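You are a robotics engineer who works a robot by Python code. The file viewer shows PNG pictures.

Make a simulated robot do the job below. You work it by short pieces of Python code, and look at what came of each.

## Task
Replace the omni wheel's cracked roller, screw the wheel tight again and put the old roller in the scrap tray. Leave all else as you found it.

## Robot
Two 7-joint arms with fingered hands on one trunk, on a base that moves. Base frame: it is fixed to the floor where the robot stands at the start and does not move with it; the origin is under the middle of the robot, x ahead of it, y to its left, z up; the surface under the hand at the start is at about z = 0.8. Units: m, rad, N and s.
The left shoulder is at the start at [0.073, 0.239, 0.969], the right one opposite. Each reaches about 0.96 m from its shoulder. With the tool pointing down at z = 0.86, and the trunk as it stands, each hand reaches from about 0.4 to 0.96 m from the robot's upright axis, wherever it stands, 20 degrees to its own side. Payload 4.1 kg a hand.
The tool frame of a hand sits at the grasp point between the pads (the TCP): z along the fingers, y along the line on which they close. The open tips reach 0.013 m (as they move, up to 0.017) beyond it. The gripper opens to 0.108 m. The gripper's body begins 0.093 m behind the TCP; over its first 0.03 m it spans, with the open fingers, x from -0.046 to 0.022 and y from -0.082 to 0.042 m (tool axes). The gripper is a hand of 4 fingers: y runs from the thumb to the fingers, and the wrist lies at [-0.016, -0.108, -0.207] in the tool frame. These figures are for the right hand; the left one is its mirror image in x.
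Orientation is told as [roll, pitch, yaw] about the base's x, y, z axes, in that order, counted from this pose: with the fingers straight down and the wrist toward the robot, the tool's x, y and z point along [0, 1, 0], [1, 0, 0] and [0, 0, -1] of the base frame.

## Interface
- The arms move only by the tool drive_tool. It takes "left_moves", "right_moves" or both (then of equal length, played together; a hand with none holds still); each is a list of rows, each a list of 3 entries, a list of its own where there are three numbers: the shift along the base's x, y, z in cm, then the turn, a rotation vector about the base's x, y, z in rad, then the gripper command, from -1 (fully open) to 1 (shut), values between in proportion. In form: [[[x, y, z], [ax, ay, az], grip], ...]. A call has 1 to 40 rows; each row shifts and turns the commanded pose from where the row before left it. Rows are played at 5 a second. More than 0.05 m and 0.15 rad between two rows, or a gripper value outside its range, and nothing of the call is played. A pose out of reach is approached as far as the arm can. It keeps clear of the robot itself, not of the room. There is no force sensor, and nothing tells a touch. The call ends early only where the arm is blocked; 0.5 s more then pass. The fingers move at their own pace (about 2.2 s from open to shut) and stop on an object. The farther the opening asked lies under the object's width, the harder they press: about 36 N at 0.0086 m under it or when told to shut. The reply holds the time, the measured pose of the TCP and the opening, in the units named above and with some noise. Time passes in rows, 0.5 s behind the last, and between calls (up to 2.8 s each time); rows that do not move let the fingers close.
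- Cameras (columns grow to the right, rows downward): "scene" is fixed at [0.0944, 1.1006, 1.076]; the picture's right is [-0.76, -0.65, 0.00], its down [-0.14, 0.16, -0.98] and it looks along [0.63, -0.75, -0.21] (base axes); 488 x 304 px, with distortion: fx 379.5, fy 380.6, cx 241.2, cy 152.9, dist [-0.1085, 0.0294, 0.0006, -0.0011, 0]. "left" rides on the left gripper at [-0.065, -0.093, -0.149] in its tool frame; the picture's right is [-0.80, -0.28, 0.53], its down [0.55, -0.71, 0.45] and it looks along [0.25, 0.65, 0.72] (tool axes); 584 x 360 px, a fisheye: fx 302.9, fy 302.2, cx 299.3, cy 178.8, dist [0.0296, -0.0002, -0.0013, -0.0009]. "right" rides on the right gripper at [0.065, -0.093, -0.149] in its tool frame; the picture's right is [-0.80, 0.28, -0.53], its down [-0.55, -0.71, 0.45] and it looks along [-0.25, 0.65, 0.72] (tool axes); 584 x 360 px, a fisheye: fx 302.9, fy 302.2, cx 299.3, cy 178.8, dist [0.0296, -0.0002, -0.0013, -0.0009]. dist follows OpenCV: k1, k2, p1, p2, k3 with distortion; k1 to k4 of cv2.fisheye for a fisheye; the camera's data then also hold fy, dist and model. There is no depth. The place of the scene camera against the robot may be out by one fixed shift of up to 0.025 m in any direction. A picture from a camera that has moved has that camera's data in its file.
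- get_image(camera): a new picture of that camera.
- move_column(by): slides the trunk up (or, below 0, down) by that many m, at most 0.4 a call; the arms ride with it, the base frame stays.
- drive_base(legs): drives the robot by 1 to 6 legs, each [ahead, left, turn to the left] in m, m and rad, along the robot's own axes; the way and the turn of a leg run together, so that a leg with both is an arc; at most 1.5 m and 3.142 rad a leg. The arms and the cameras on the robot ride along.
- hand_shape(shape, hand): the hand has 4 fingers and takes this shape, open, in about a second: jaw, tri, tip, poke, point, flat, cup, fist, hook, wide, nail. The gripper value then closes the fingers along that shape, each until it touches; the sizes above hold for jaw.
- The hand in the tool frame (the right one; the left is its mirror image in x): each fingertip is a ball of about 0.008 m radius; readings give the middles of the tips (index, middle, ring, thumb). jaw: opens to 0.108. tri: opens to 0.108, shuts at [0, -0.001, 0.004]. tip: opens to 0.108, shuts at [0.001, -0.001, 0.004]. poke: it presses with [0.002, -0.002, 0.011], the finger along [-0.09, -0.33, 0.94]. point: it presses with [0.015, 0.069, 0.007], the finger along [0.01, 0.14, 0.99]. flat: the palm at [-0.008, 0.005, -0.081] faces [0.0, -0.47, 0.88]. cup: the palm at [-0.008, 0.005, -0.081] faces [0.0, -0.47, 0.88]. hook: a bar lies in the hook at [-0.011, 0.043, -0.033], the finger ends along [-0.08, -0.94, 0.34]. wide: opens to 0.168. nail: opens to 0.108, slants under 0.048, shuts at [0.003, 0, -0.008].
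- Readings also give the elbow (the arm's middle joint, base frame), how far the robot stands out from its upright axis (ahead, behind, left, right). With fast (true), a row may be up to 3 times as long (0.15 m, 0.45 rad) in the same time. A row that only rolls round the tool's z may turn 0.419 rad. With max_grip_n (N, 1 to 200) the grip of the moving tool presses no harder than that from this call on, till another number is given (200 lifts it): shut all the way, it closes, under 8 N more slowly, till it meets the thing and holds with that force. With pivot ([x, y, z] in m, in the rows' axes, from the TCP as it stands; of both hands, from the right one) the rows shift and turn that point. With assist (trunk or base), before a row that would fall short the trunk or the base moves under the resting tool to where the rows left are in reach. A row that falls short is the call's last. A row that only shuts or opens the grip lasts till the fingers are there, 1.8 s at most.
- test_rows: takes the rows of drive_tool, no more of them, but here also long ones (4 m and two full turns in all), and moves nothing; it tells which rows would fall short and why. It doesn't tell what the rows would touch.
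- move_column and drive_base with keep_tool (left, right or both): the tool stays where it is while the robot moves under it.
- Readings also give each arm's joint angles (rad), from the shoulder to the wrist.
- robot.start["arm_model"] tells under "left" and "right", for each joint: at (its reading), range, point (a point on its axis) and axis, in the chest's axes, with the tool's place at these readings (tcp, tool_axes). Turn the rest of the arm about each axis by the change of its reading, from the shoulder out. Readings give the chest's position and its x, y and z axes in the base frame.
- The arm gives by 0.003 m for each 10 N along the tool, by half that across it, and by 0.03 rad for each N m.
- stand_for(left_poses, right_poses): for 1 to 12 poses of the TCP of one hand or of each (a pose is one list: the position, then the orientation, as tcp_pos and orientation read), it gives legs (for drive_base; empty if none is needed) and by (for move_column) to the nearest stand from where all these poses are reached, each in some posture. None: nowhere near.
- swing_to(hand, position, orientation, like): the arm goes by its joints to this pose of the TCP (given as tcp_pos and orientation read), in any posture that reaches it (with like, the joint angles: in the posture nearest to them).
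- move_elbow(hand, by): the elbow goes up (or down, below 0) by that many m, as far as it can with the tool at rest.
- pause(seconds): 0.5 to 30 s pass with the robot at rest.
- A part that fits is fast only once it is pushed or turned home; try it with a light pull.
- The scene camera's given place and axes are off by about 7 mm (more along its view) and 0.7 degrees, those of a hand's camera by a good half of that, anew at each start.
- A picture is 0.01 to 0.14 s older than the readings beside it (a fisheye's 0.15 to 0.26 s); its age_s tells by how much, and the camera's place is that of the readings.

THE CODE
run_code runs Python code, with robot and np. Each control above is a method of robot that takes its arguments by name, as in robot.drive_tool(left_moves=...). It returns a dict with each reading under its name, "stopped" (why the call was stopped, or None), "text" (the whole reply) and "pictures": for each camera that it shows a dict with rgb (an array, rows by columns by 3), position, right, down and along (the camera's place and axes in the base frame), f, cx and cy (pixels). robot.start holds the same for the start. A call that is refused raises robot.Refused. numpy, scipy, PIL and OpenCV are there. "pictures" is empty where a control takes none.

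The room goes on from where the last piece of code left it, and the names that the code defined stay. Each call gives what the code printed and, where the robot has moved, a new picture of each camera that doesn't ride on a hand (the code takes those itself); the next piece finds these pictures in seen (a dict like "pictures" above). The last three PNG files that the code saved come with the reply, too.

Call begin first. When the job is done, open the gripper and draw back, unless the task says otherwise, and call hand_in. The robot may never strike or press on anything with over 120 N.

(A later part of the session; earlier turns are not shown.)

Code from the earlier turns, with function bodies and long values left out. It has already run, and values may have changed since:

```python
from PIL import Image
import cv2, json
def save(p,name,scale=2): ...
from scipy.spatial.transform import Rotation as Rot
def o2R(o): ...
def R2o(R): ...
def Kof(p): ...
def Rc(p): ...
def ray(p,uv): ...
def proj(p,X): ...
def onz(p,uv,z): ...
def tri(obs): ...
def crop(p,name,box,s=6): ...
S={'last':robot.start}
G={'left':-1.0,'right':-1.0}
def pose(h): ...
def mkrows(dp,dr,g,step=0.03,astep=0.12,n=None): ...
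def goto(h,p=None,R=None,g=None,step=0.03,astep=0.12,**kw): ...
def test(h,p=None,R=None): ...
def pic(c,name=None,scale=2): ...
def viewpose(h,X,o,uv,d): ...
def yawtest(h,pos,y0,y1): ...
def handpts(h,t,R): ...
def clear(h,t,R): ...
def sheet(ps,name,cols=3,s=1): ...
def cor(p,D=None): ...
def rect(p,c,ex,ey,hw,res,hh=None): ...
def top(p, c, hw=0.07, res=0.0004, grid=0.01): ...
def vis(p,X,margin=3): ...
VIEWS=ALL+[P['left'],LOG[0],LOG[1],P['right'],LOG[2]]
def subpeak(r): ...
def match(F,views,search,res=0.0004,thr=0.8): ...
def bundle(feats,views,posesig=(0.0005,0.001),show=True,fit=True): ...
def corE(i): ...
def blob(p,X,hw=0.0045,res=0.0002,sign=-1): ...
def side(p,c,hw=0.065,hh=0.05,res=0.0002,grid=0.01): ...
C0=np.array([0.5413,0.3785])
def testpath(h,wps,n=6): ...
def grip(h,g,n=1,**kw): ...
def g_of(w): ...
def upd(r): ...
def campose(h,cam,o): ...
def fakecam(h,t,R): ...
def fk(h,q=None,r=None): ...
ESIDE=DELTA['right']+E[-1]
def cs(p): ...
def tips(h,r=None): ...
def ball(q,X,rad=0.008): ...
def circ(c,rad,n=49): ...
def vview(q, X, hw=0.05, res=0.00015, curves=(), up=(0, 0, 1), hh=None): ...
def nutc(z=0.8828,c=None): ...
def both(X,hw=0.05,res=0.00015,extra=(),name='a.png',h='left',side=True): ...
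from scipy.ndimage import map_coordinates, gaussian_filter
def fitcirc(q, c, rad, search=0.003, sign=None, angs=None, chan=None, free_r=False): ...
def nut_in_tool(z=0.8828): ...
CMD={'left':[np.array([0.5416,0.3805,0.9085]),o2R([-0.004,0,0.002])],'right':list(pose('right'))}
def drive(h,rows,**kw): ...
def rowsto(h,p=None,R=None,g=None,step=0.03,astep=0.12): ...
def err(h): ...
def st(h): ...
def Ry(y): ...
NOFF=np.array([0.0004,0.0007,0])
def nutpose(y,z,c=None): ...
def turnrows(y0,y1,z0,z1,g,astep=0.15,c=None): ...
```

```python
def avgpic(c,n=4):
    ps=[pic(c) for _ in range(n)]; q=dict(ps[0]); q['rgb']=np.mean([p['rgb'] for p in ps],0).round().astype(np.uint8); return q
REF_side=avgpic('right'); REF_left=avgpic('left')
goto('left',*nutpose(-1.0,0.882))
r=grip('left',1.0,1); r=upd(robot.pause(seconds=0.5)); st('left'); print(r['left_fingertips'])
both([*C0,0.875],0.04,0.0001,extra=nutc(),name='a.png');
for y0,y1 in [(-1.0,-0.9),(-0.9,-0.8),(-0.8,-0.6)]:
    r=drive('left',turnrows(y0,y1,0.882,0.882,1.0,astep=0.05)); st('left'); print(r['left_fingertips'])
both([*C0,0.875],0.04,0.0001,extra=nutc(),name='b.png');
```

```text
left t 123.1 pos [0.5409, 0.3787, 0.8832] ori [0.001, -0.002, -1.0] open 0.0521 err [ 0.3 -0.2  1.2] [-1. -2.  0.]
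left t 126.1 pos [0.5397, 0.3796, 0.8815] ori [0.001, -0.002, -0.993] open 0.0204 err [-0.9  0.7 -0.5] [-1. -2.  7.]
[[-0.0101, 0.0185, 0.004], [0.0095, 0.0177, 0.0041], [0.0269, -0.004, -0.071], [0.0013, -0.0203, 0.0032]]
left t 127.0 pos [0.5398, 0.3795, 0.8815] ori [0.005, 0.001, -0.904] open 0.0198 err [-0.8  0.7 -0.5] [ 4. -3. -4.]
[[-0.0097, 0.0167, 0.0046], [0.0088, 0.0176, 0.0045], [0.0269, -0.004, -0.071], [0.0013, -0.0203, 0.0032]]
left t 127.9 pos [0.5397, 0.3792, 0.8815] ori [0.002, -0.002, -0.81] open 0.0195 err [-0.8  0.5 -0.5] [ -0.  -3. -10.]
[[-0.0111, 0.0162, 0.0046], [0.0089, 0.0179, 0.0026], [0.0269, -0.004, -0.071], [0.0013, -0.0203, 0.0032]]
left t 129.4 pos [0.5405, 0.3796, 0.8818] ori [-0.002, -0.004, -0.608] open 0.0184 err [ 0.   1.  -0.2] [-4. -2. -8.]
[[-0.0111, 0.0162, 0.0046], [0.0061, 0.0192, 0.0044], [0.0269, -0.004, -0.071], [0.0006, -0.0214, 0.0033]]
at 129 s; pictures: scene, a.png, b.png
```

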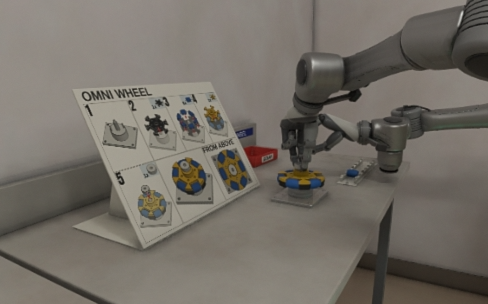

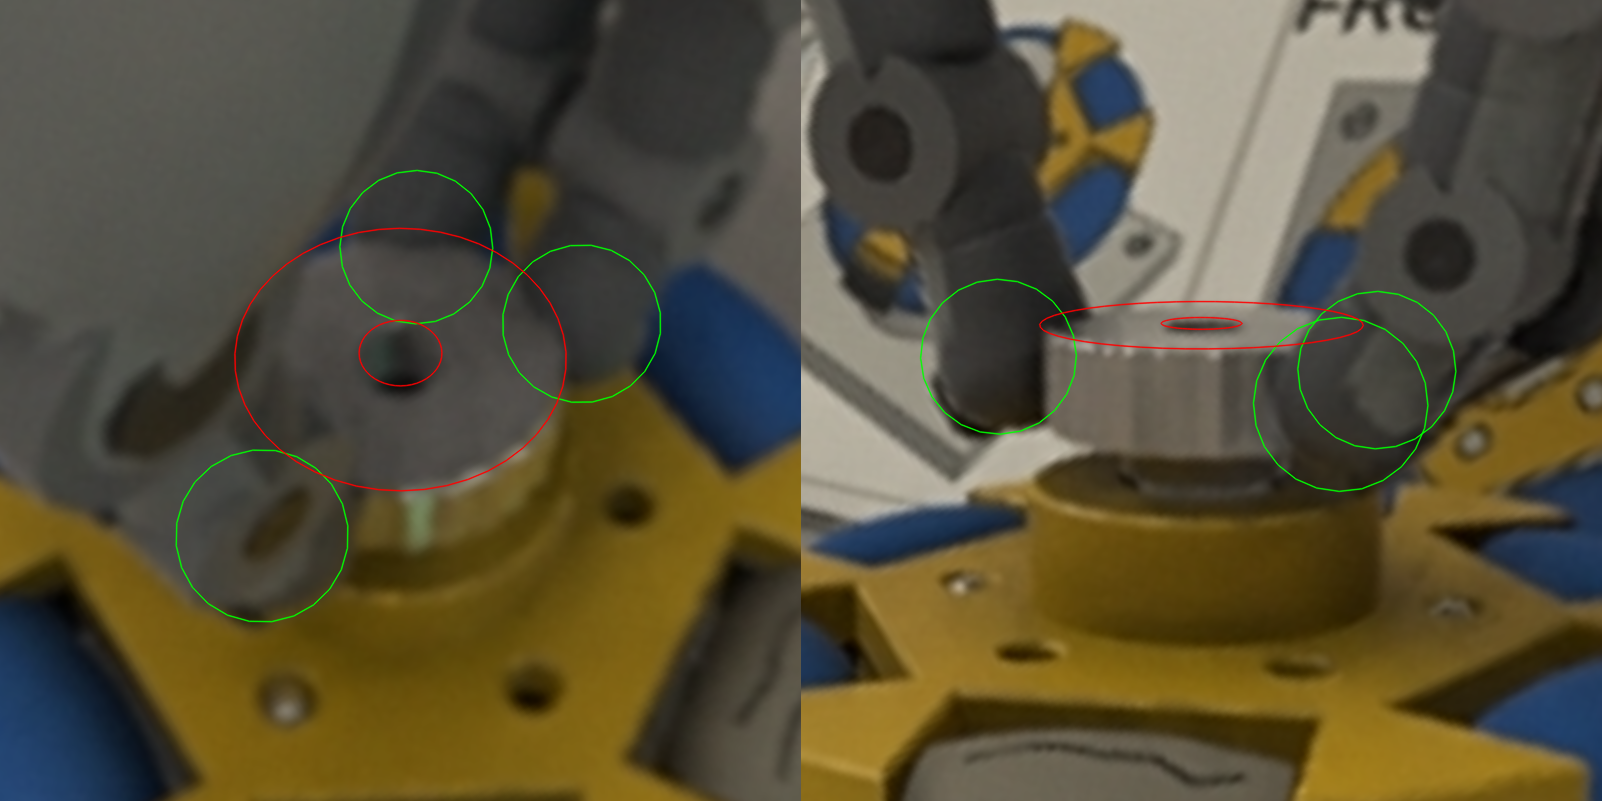

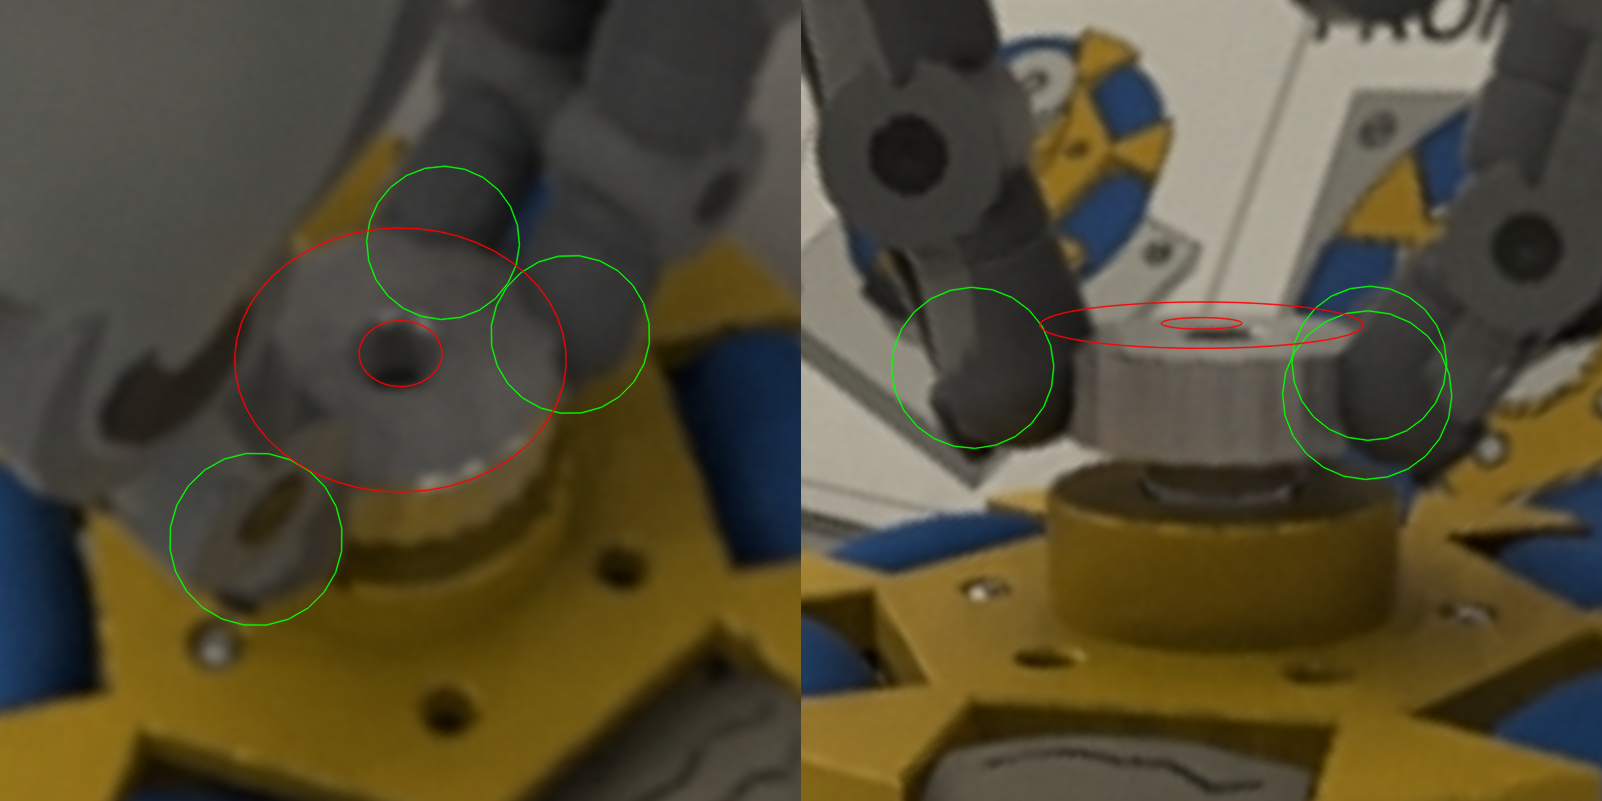

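```python
SIDEPOSE=cor(VIEWS[-1],{'right':ESIDE})
def cs(p):
    q=dict(SIDEPOSE); q['rgb']=p['rgb']; return q
def shift(p,ref,box):
    x0,y0,x1,y1=box; a=ref['rgb'][y0:y1,x0:x1].astype(np.float32); b=p['rgb'][y0-5:y1+5,x0-5:x1+5].astype(np.float32)
    return subpeak(cv2.matchTemplate(b,a,cv2.TM_CCOEFF_NORMED))
ims=[]
def snap(z=0.878,hw=0.03):
    p=pic('right'); print('   camshift',shift(p,REF_side,(20,280,150,340))[0]); return vview(cs(p),[*C0,z],hw,0.0001,nutc())
ims.append(vview(cs(REF_side),[*C0,0.878],0.03,0.0001,nutc()))
for y0,y1 in [(-0.6,-0.3),(-0.3,0.0),(0,0.6),(0.6,1.2)]:
    r=drive('left',turnrows(y0,y1,0.882,0.882,1.0,astep=0.1)); st('left'); print(r['left_fingertips'])
    ims.append(snap())
r=grip('left',g_of(0.05),1); r=upd(robot.pause(seconds=0.5)); st('left')
ims.append(snap())
sheet(ims,'a.png',cols=3)
```

```text
left t 130.5 pos [0.5419, 0.3775, 0.8828] ori [-0.001, -0.001, -0.302] open 0.019 err [ 1.4 -0.8  0.8] [-1. -1. -2.]
[[-0.0111, 0.0162, 0.0046], [0.0127, 0.0172, 0.0029], [0.0269, -0.004, -0.071], [0.0011, -0.0204, 0.0031]]
   camshift [-0.0695  0.1093]
left t 131.6 pos [0.5419, 0.3771, 0.8826] ori [0.002, -0.005, 0.002] open 0.0205 err [ 1.3 -1.   0.6] [ 2. -5.  2.]
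[[-0.0073, 0.0172, 0.004], [0.0127, 0.0172, 0.0029], [0.0269, -0.004, -0.071], [0.0014, -0.0197, 0.0018]]
   camshift [-0.0828  0.0193]
left t 133.3 pos [0.5408, 0.3769, 0.882] ori [-0.002, 0.003, 0.599] open 0.0205 err [-0.1 -0.9  0. ] [-3.  1. -1.]
[[-0.0073, 0.0172, 0.004], [0.0127, 0.0172, 0.0029], [0.0269, -0.004, -0.071], [0.0014, -0.0197, 0.0018]]
   camshift [-0.1     0.1673]
left t 135.0 pos [0.5405, 0.3773, 0.8821] ori [0.003, -0.002, 1.201] open 0.0196 err [-0.9 -0.4  0.1] [3. 2. 1.]
[[-0.0098, 0.017, 0.0048], [0.0127, 0.0172, 0.0029], [0.0269, -0.004, -0.071], [0.0014, -0.0197, 0.0018]]
   camshift [1.1709 0.5908]
left t 137.1 pos [0.5423, 0.3766, 0.8827] ori [0.003, -0.001, 1.197] open 0.0517 err [ 0.9 -1.1  0.7] [ 2.  2. -3.]
   camshift [ 0.1238 -0.0292]
at 137 s; pictures: scene, a.png
```

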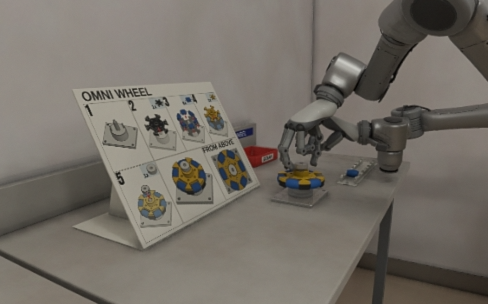

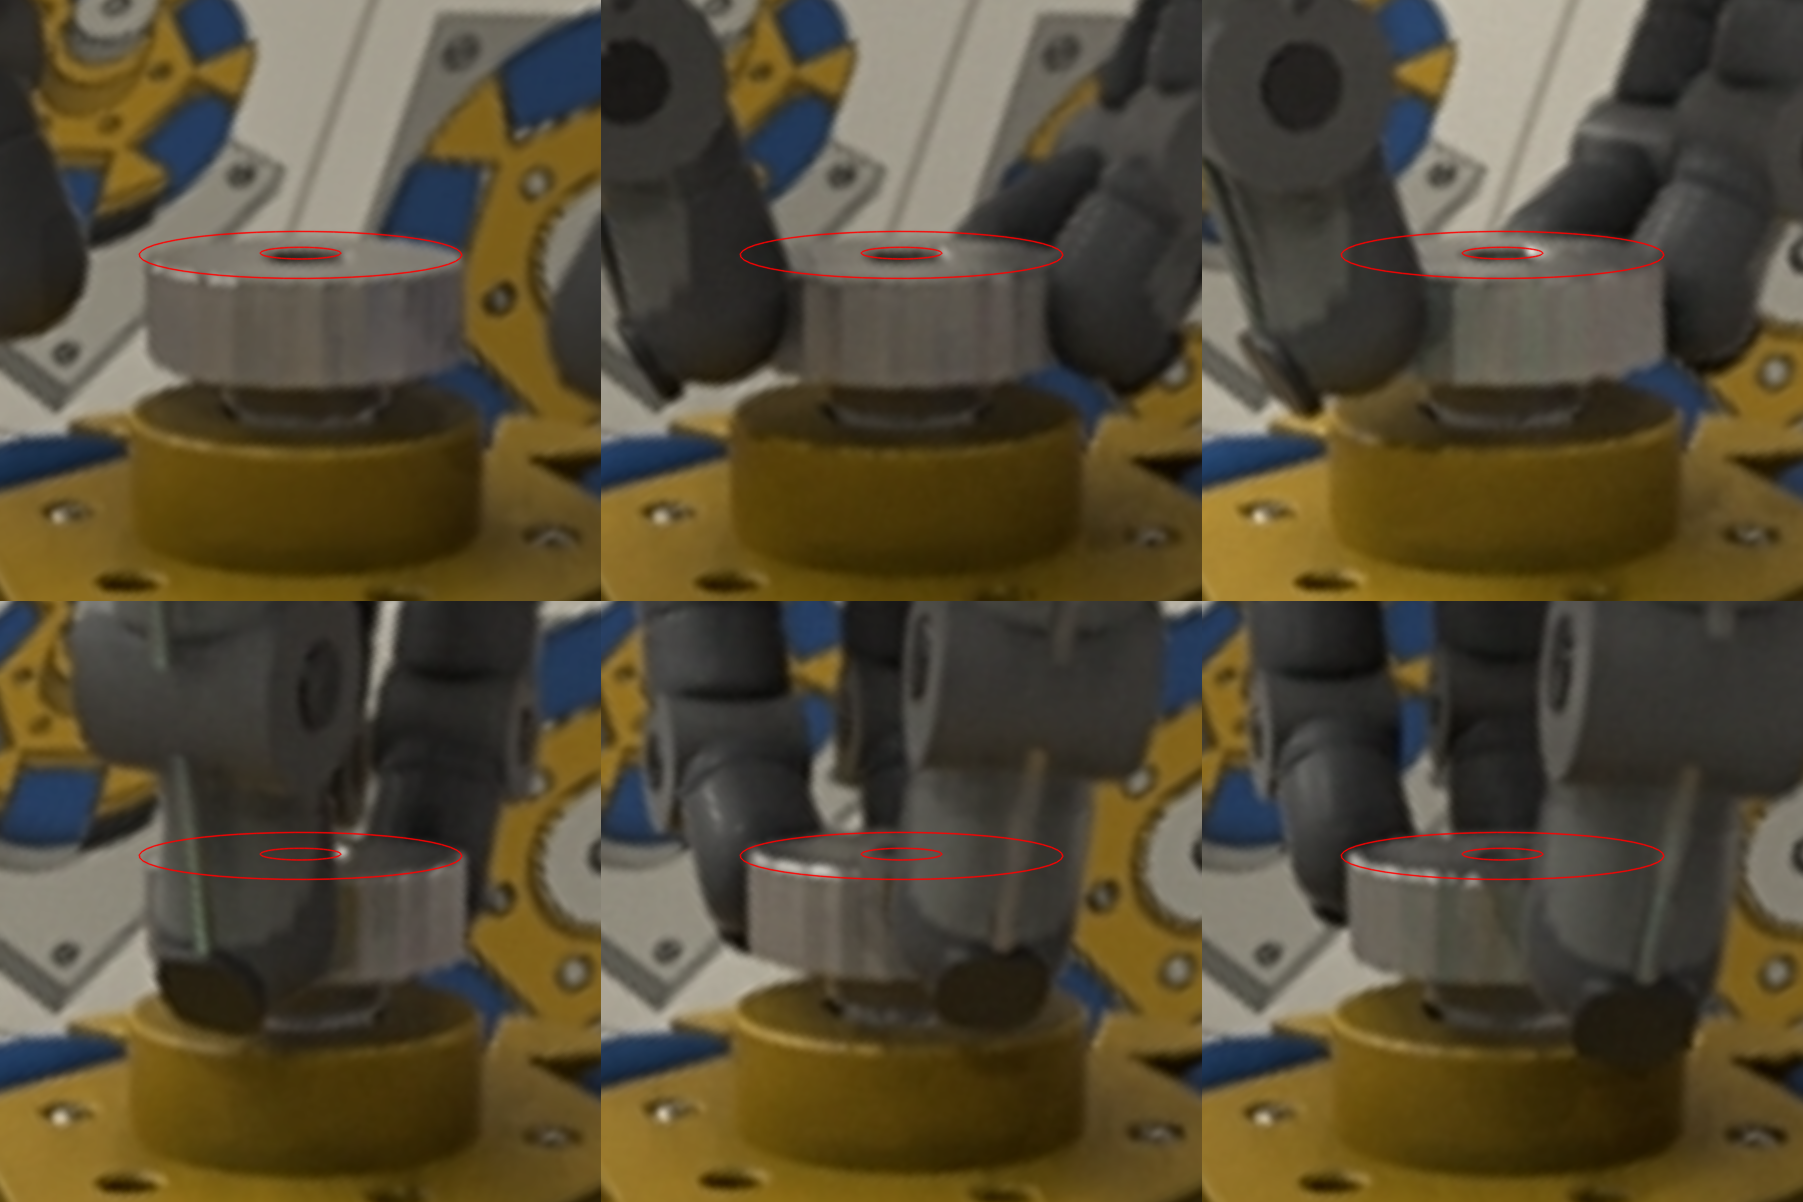

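```python
def nutrise(n=3,img=False):
    p=avgpic('right',n)
    f=lambda q,z,hw,hh: side(cs(q),[*C0,z],hw,hh,0.0001,grid=1).astype(np.float32)
    # boss as reference
    Tb=f(REF_side,0.860,0.022,0.007); Ib=f(p,0.860,0.024,0.009)
    sb,_=subpeak(cv2.matchTemplate(Ib,Tb,cv2.TM_CCOEFF_NORMED))
    a=f(p,0.882,0.008,0.02).mean(2).mean(1); z=0.882+(200-np.arange(401))*0.0001
    g=np.gradient(gaussian_filter(a,2))
    # lower edge of the disc: bright above, dark below
    m=(z>0.868)&(z<0.89); i=np.argmin(np.where(m,g,0)); 
    zz=z[i]-0.0001*0.5*(g[i-1]-g[i+1])/(g[i-1]-2*g[i]+g[i+1])
    if sb is not None: zz+=sb[1]*0.0001
    return zz,sb,p
_p=avgpic
avgpic=lambda c,n=3: REF_side
Z0=nutrise()[0]; avgpic=_p
print('ref edge',Z0)
TURN=2.2
drive('left',turnrows(1.2,-1.0,0.8825,0.8825,g_of(0.05),astep=0.15)); upd(robot.pause(seconds=0.5))
z,sb,p=nutrise(); print('turn',TURN,'rise mm',(z-Z0)*1000,sb)
ims=[vview(cs(p),[*C0,0.878],0.03,0.0001,nutc())]
def stroke(y0,y1,z0,z1,N=15):
    r=grip('left',1.0,1,max_grip_n=N); o1=r['left_opening']
    r=drive('left',turnrows(y0,y1,z0,z1,1.0,astep=0.12)); print('  closed',o1,'end',r['left_opening'],*err('left'),r['left_fingertips'][:2])
    return r
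def back(y1,y0,z):
    grip('left',g_of(0.05),1)
    drive('left',turnrows(y1,y0,z,z,g_of(0.05),astep=0.15)); upd(robot.pause(seconds=0.5))
stroke(-1.0,1.2,0.8825,0.883); TURN+=2.2
back(1.2,-1.0,0.883)
z,sb,p=nutrise(); print('turn',TURN,'rise mm',(z-Z0)*1000,sb)
ims.append(vview(cs(p),[*C0,0.878],0.03,0.0001,nutc()))
sheet(ims,'a.png',cols=2)
```

```text
ref edge 0.8691274590675531
turn 2.2 rise mm 0.4105657934138085 [ 0.0785 -0.2699]
  closed 0.0255 end 0.0249 [-0.5  0.4  0.8] [-2. -3. -3.] [[-0.01, 0.0185, 0.0045], [0.0098, 0.0195, 0.0042]]
turn 4.4 rise mm 0.8441777244442283 [0.1903 0.1137]
at 154 s; pictures: scene, a.png
```

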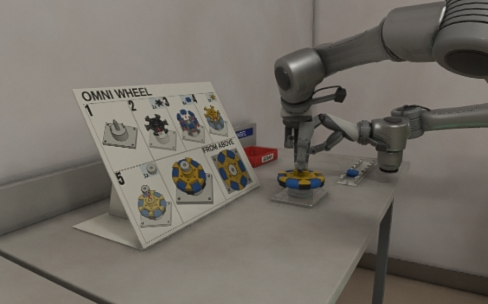

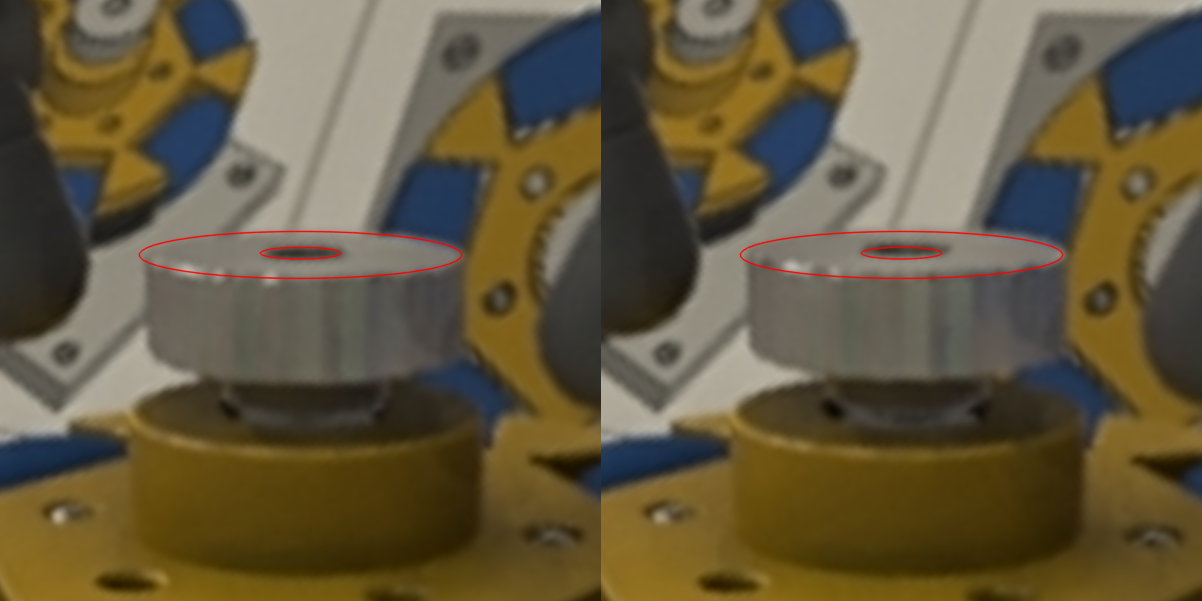

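```python
def edge(p,lat=(-0.008,0.008),zr=(0.868,0.895)):
    im=side(cs(p),[*C0,0.882],0.02,0.02,0.0001,grid=1).astype(float).mean(2)
    a=im[:,int(200+lat[0]/0.0001):int(200+lat[1]/0.0001)].mean(1); z=0.882+(200-np.arange(401))*0.0001
    g=np.gradient(gaussian_filter(a,2)); m=(z>zr[0])&(z<zr[1]); i=np.argmin(np.where(m,g,0))
    return z[i]-0.0001*0.5*(g[i-1]-g[i+1])/(g[i-1]-2*g[i]+g[i+1])
RISE=0.00084; ims=[]; FREE=False
def unscrew_once():
    global RISE,TURN,FREE
    z0=0.8822+RISE
    r=stroke(-1.0,1.2,z0,z0+0.0005); TURN+=2.2
    if r.get('bad'): return False
    upd(robot.pause(seconds=0.5)); e0=edge(pic('right'),(-0.009,-0.003))
    r=drive('left',mkrows([0,0,0.003],[0,0,0],1.0,n=2)); upd(robot.pause(seconds=0.5)); p=pic('right'); e1=edge(p,(-0.009,-0.003))
    print('  pull: nut moved mm',round((e1-e0)*1000,2),err('left')[0])
    ims.append(vview(cs(p),[*C0,0.878],0.03,0.00015,nutc()))
    if e1-e0>0.001: FREE=True; return False
    drive('left',mkrows([0,0,-0.003],[0,0,0],1.0,n=2))
    back(1.2,-1.0,z0+0.0005)
    z,sb,p=nutrise(); RISE=z-Z0; print('turn',round(TURN,1),'rise mm',round(RISE*1000,2))
    return True
for k in range(4):
    if not unscrew_once(): break
sheet(ims,'a.png',cols=4)
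```

```text
closed 0.0255 end 0.0244 [-0.4  0.8 -1.1] [ 2. -5. -4.] [[-0.0099, 0.0187, 0.0043], [0.0095, 0.018, 0.0038]]
  pull: nut moved mm 0.1 [-0.1 -0.  -2.9]
turn 6.6 rise mm 1.29
  closed 0.0274 end 0.024 [ 0.9 -0.3 -2. ] [-2. -3.  0.] [[-0.009, 0.0187, 0.0039], [0.0096, 0.0192, 0.0033]]
  pull: nut moved mm 0.03 [-1.   0.2 -3.2]
turn 8.8 rise mm 1.72
  closed 0.023 end 0.0218 [ 0.5  1.3 -2.1] [ 1. -0.  2.] [[-0.0103, 0.0169, 0.0047], [0.0093, 0.0182, 0.0031]]
  pull: nut moved mm 0.15 [ 0.7  0.9 -3.7]
turn 11.0 rise mm 2.2
  closed 0.0261 end 0.0228 [ 0.1  1.2 -2.5] [ 6. -1. -2.] [[-0.0099, 0.0174, 0.0045], [0.0101, 0.0171, 0.004]]
  pull: nut moved mm 0.06 [-0.4 -0.1 -3.5]
turn 13.2 rise mm 2.65
at 213 s; pictures: scene, a.png
```

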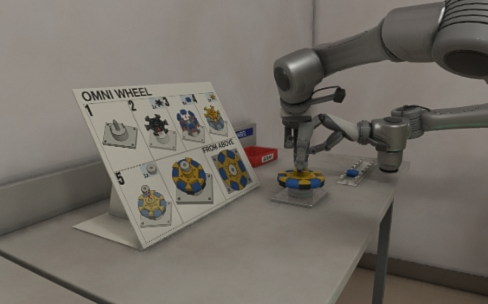

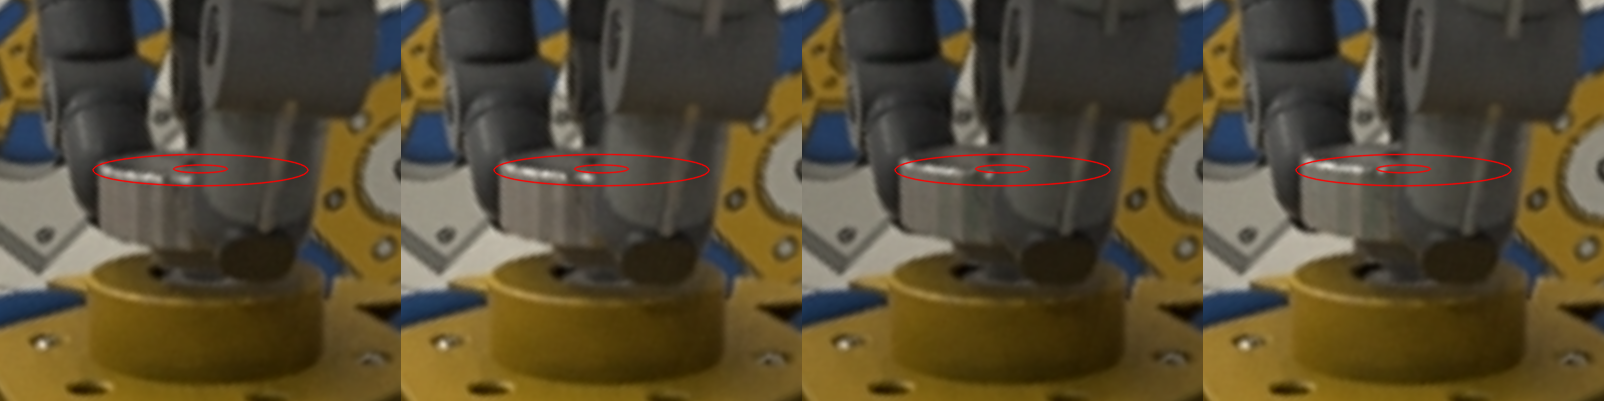

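```python
st('left'); print(CMD['left'][0],S['last']['left_joint angles'],S['last']['chest position'])
ims=[]
for k in range(4):
    if not unscrew_once(): break
    st('left')
sheet(ims,'a.png',cols=4)
```

```text
left t 212.8 pos [0.5417, 0.3795, 0.8825] ori [0.001, -0.001, -1.005] open 0.0501 err [ 1.1  0.6 -2.4] [-0. -1. -5.]
[0.5406 0.3789 0.8849] [-0.901, 2.15, 0.99, 1.883, 2.382, -0.873, -0.641] [0.0055, 0.002, 0.9698]
  closed 0.0293 end 0.0254 [ 0.1  1.3 -2.7] [ 1.  4. -3.] [[-0.0094, 0.0182, 0.0042], [0.0097, 0.0189, 0.004]]
  pull: nut moved mm 0.11 [-1.1 -0.9 -5.1]
turn 15.4 rise mm 13.75
left t 226.8 pos [0.5411, 0.3777, 0.8823] ori [0.002, 0.001, -1.002] open 0.0511 err [ 0.5 -1.2 -3. ] [ 2. -1. -2.]
  closed 0.0251 end 0.0174 [ 1.8  1.1 -1.3] [ 7. -8. -4.] [[-0.0094, 0.012, 0.0039], [0.0088, 0.017, 0.0054]]
  pull: nut moved mm 0.12 [ 0.9  0.2 -3. ]
turn 17.6 rise mm 3.53
left t 241.2 pos [0.5423, 0.3772, 0.8927] ori [0.0, -0.004, -1.005] open 0.0499 err [ 1.7 -1.7 -3.8] [-3. -2. -5.]
  closed 0.0228 end 0.0221 [ 1.8  0.3 -0.1] [ 4. -6. -2.] [[-0.0102, 0.0161, 0.0047], [0.0091, 0.0184, 0.0041]]
  pull: nut moved mm 0.07 [ 2.4 -0.3 -3.4]
turn 19.8 rise mm 14.47
left t 255.3 pos [0.5425, 0.3768, 0.8823] ori [0.002, -0.002, -1.005] open 0.0496 err [ 1.9 -2.1 -3.9] [-1. -3. -5.]
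  closed 0.0241 end 0.0224 [ 1.7 -0.8 -7.5] [-2. -6. -7.] [[-0.0084, 0.0181, 0.0038], [0.0102, 0.0195, 0.0053]]
  pull: nut moved mm -0.05 [ 2.  -0.5 -4.5]
turn 22.0 rise mm 4.42
left t 269.3 pos [0.5426, 0.3772, 0.8943] ori [0.002, 0.003, -1.008] open 0.0504 err [ 2.  -1.7 -2.9] [ 4. -0. -8.]
at 269 s; pictures: scene, a.png
```

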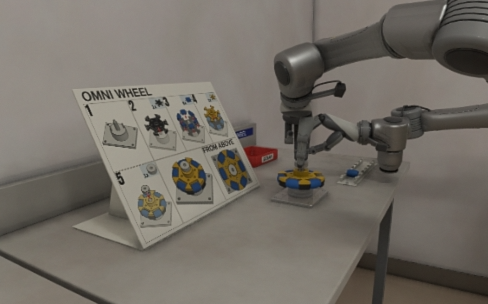

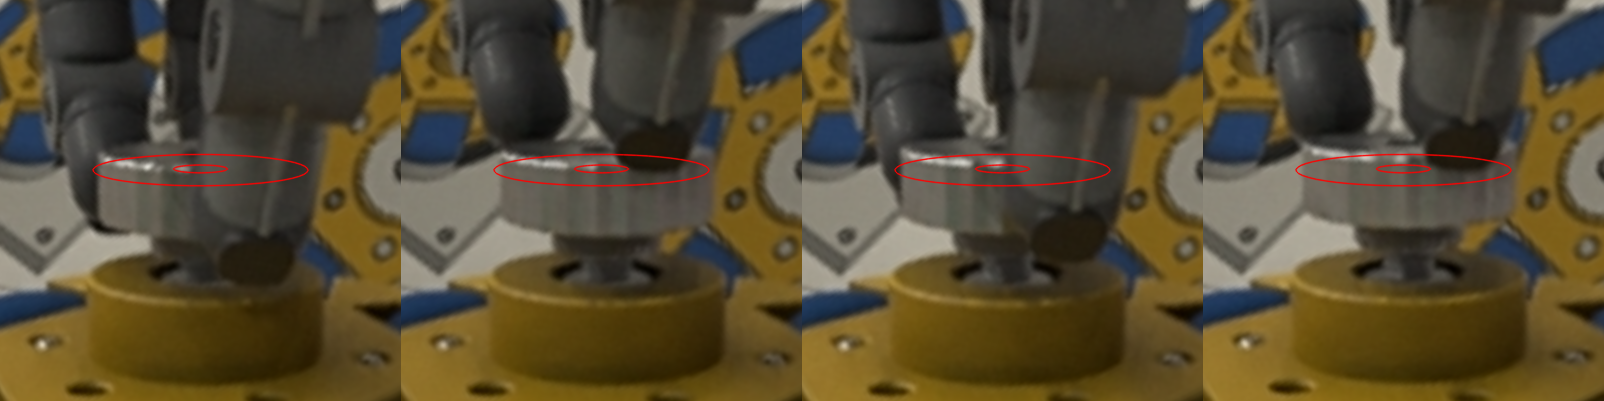

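```python
def rebase(h,k=1.0):
    t,R=pose(h); CMD[h][0]=CMD[h][0]+k*(t-CMD[h][0])
    CMD[h][1]=Rot.from_rotvec(k*Rot.from_matrix(R@CMD[h][1].T).as_rotvec()).as_matrix()@CMD[h][1]
CMD['left'][0]+=np.array([0.0017,-0.001,-0.0034]); CMD['left'][1]=Rot.from_rotvec([0,-0.002,-0.005]).as_matrix()@CMD['left'][1]
def nutrise(exp,n=2):
    p=avgpic('right',n); return edge(p,zr=(Z0+exp-0.003,Z0+exp+0.003))-Z0,p
RISE,p=nutrise(0.0044); print(RISE)
goto('left',*nutpose(-1.0,0.8822+RISE)); upd(robot.pause(seconds=0.5)); st('left')
both([*C0,0.88],0.04,0.0001,extra=nutc(0.8828+RISE),name='a.png');
```

```text
0.004441401265021017
left t 270.0 pos [0.5405, 0.3766, 0.8867] ori [-0.001, 0.004, -0.997] open 0.0504 err [-0.1 -2.3  0.1] [3. 3. 3.]
left t 270.5 pos [0.5406, 0.3766, 0.8867] ori [-0.001, 0.002, -0.999] open 0.0504 err [ 0.  -2.3  0.1] [1. 2. 1.]
at 270 s; pictures: scene, a.png
```

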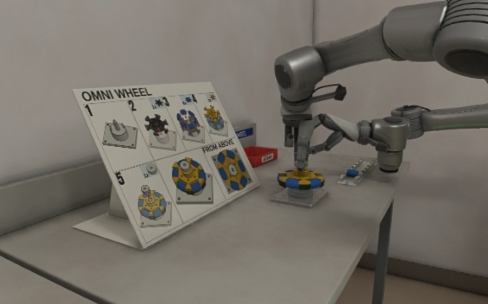

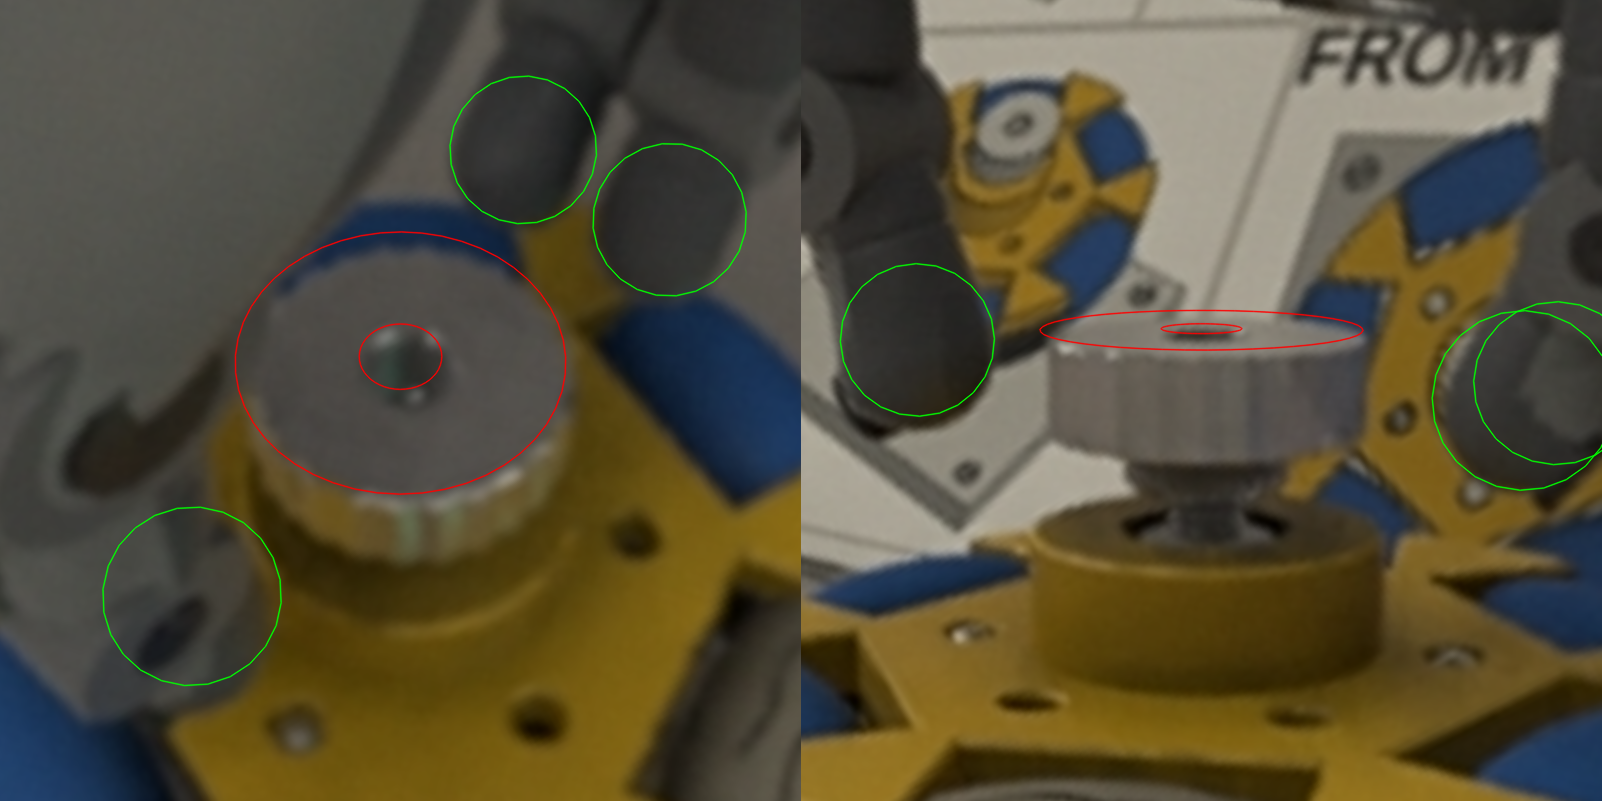

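```python
def unscrew_once():
    global RISE,TURN,FREE
    z0=0.8822+RISE/1.09
    rebase('left',0.5); drive('left',rowsto('left',*nutpose(-1.0,z0)))
    r=stroke(-1.0,1.2,z0,z0+0.0005); TURN+=2.2
    if r.get('bad'): return False
    zr=(Z0+RISE-0.002,Z0+RISE+0.006)
    upd(robot.pause(seconds=0.5)); e0=edge(pic('right'),(-0.009,-0.003),zr)
    r=drive('left',mkrows([0,0,0.003],[0,0,0],1.0,n=2)); upd(robot.pause(seconds=0.5)); p=pic('right'); e1=edge(p,(-0.009,-0.003),zr)
    print('  pull: nut moved mm',round((e1-e0)*1000,2),err('left')[0])
    ims.append(vview(cs(p),[*C0,0.88],0.03,0.00015,nutc()))
    if e1-e0>0.001: FREE=True; return False
    drive('left',mkrows([0,0,-0.003],[0,0,0],1.0,n=2))
    back(1.2,-1.0,z0+0.0005)
    old=RISE; RISE,p=nutrise(RISE); print('turn',round(TURN,1),'rise mm',round(RISE*1000,2),err('left')[0])
    return 0.0002<RISE-old<0.0008
ims=[]
for k in range(4):
    if not unscrew_once(): break
sheet(ims,'a.png',cols=4)
```

```text
closed 0.0251 end 0.0242 [-0.3  0.5 -1.3] [ 0.  1. -1.] [[-0.0092, 0.0188, 0.0046], [0.0086, 0.0191, 0.0038]]
  pull: nut moved mm 0.05 [-1.2 -0.1 -3.5]
turn 24.2 rise mm 4.95 [-0.9 -0.5 -1.6]
  closed 0.0252 end 0.024 [-1.1  0.8 -1.9] [-2. -2.  0.] [[-0.0102, 0.0178, 0.0041], [0.0095, 0.018, 0.0039]]
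  pull: nut moved mm -1.19 [0.4 1.  0.3]
turn 26.4 rise mm 5.24 [ 1.7  0.1 -1.1]
  closed 0.0244 end 0.0239 [-0.7  0.9 -1.6] [-4. -3. -1.] [[-0.0104, 0.0182, 0.0041], [0.0106, 0.0188, 0.0044]]
  pull: nut moved mm 3.49 [ 0.2 -0.3 -0.1]
at 309 s; pictures: scene, a.png
```

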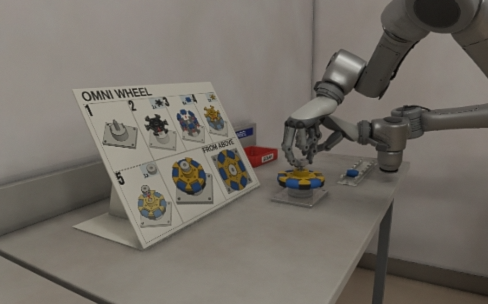

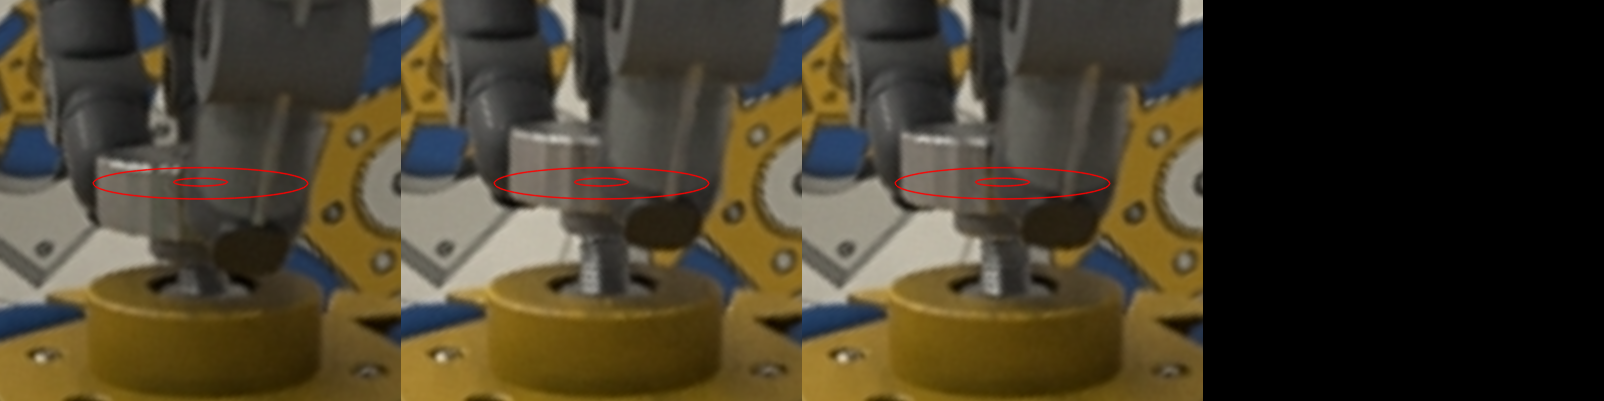

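```python
print(CMD['left'][0])
drive('left',mkrows([0,0,0.02],[0,0,0],1.0,step=0.005))
goto('left',*nutpose(-0.6,0.912)); upd(robot.pause(seconds=0.6)); st('left'); print(S['last']['left_fingertips'])
pl,pr=both([*C0,0.888],0.04,0.0001,extra=nutc(0.912),name='a.png')
Image.fromarray(side(cs(pr),[*C0,0.88],0.04,0.04,0.0001,grid=0.005)).save('b.png')
```

```text
[0.5414 0.3777 0.8905]
left t 313.7 pos [0.54, 0.3785, 0.9119] ori [0.0, 0.002, -0.601] open 0.023 err [-0.5 -0.1 -0.1] [ 1.  2. -1.]
left t 314.3 pos [0.5402, 0.379, 0.9119] ori [0.0, 0.004, -0.601] open 0.023 err [-0.3  0.4 -0.1] [ 2.  3. -1.]
[[-0.0096, 0.0173, 0.0038], [0.0085, 0.0179, 0.0049], [0.0274, -0.0048, -0.0714], [0.0013, -0.0213, 0.0022]]
at 314 s; pictures: scene, a.png, b.png
```

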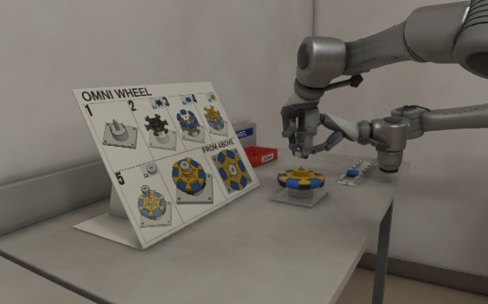

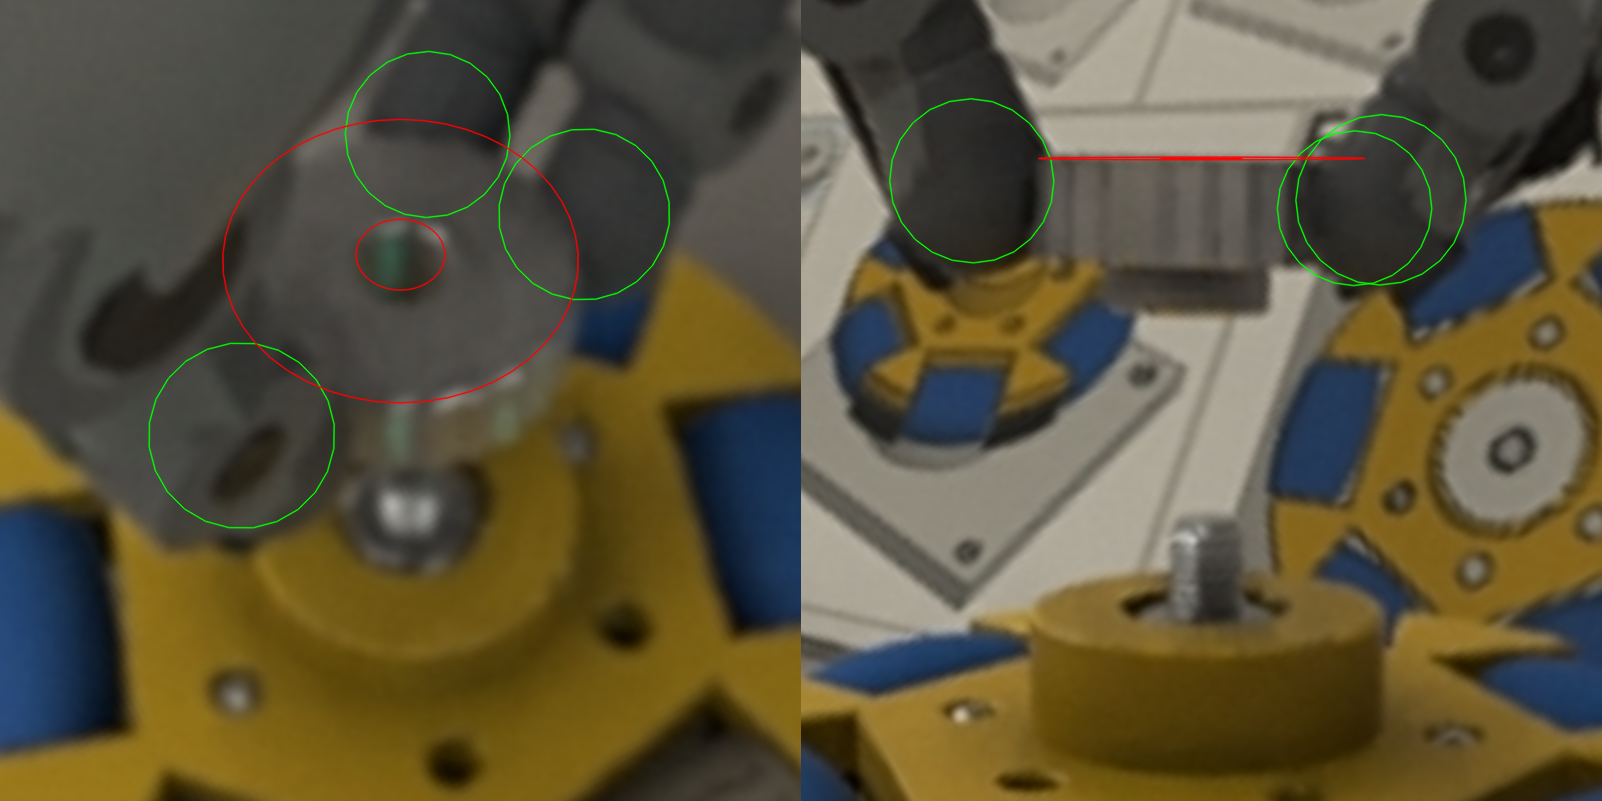

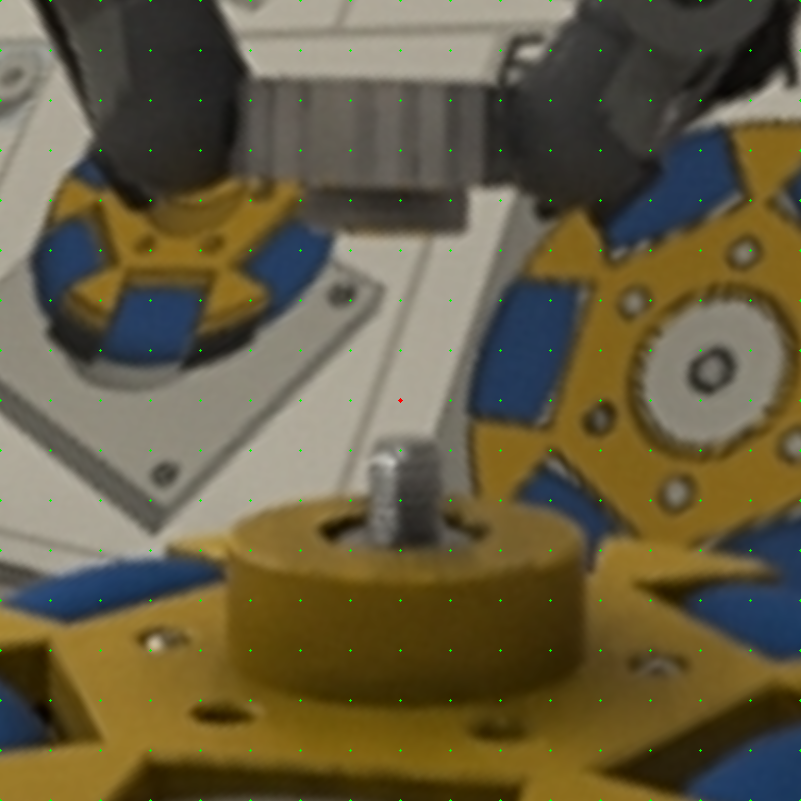

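```python
NUT_HELD_L=pl; STUD_side=pr
# base plate screws
for X0 in [(0.505,0.327,0.808),(0.49,0.415,0.808),(0.593,0.343,0.808)]:
    pass
sheet([top(corE(i),[0.5414,0.3784,0.808],0.075,0.0004) for i in (0,4,5,7,8,9,10,11,12,19)],'a.png',cols=5)
crop(REF_side,'b.png',(0,230,180,350),6)
```

```text
at 314 s; pictures: a.png, b.png
```

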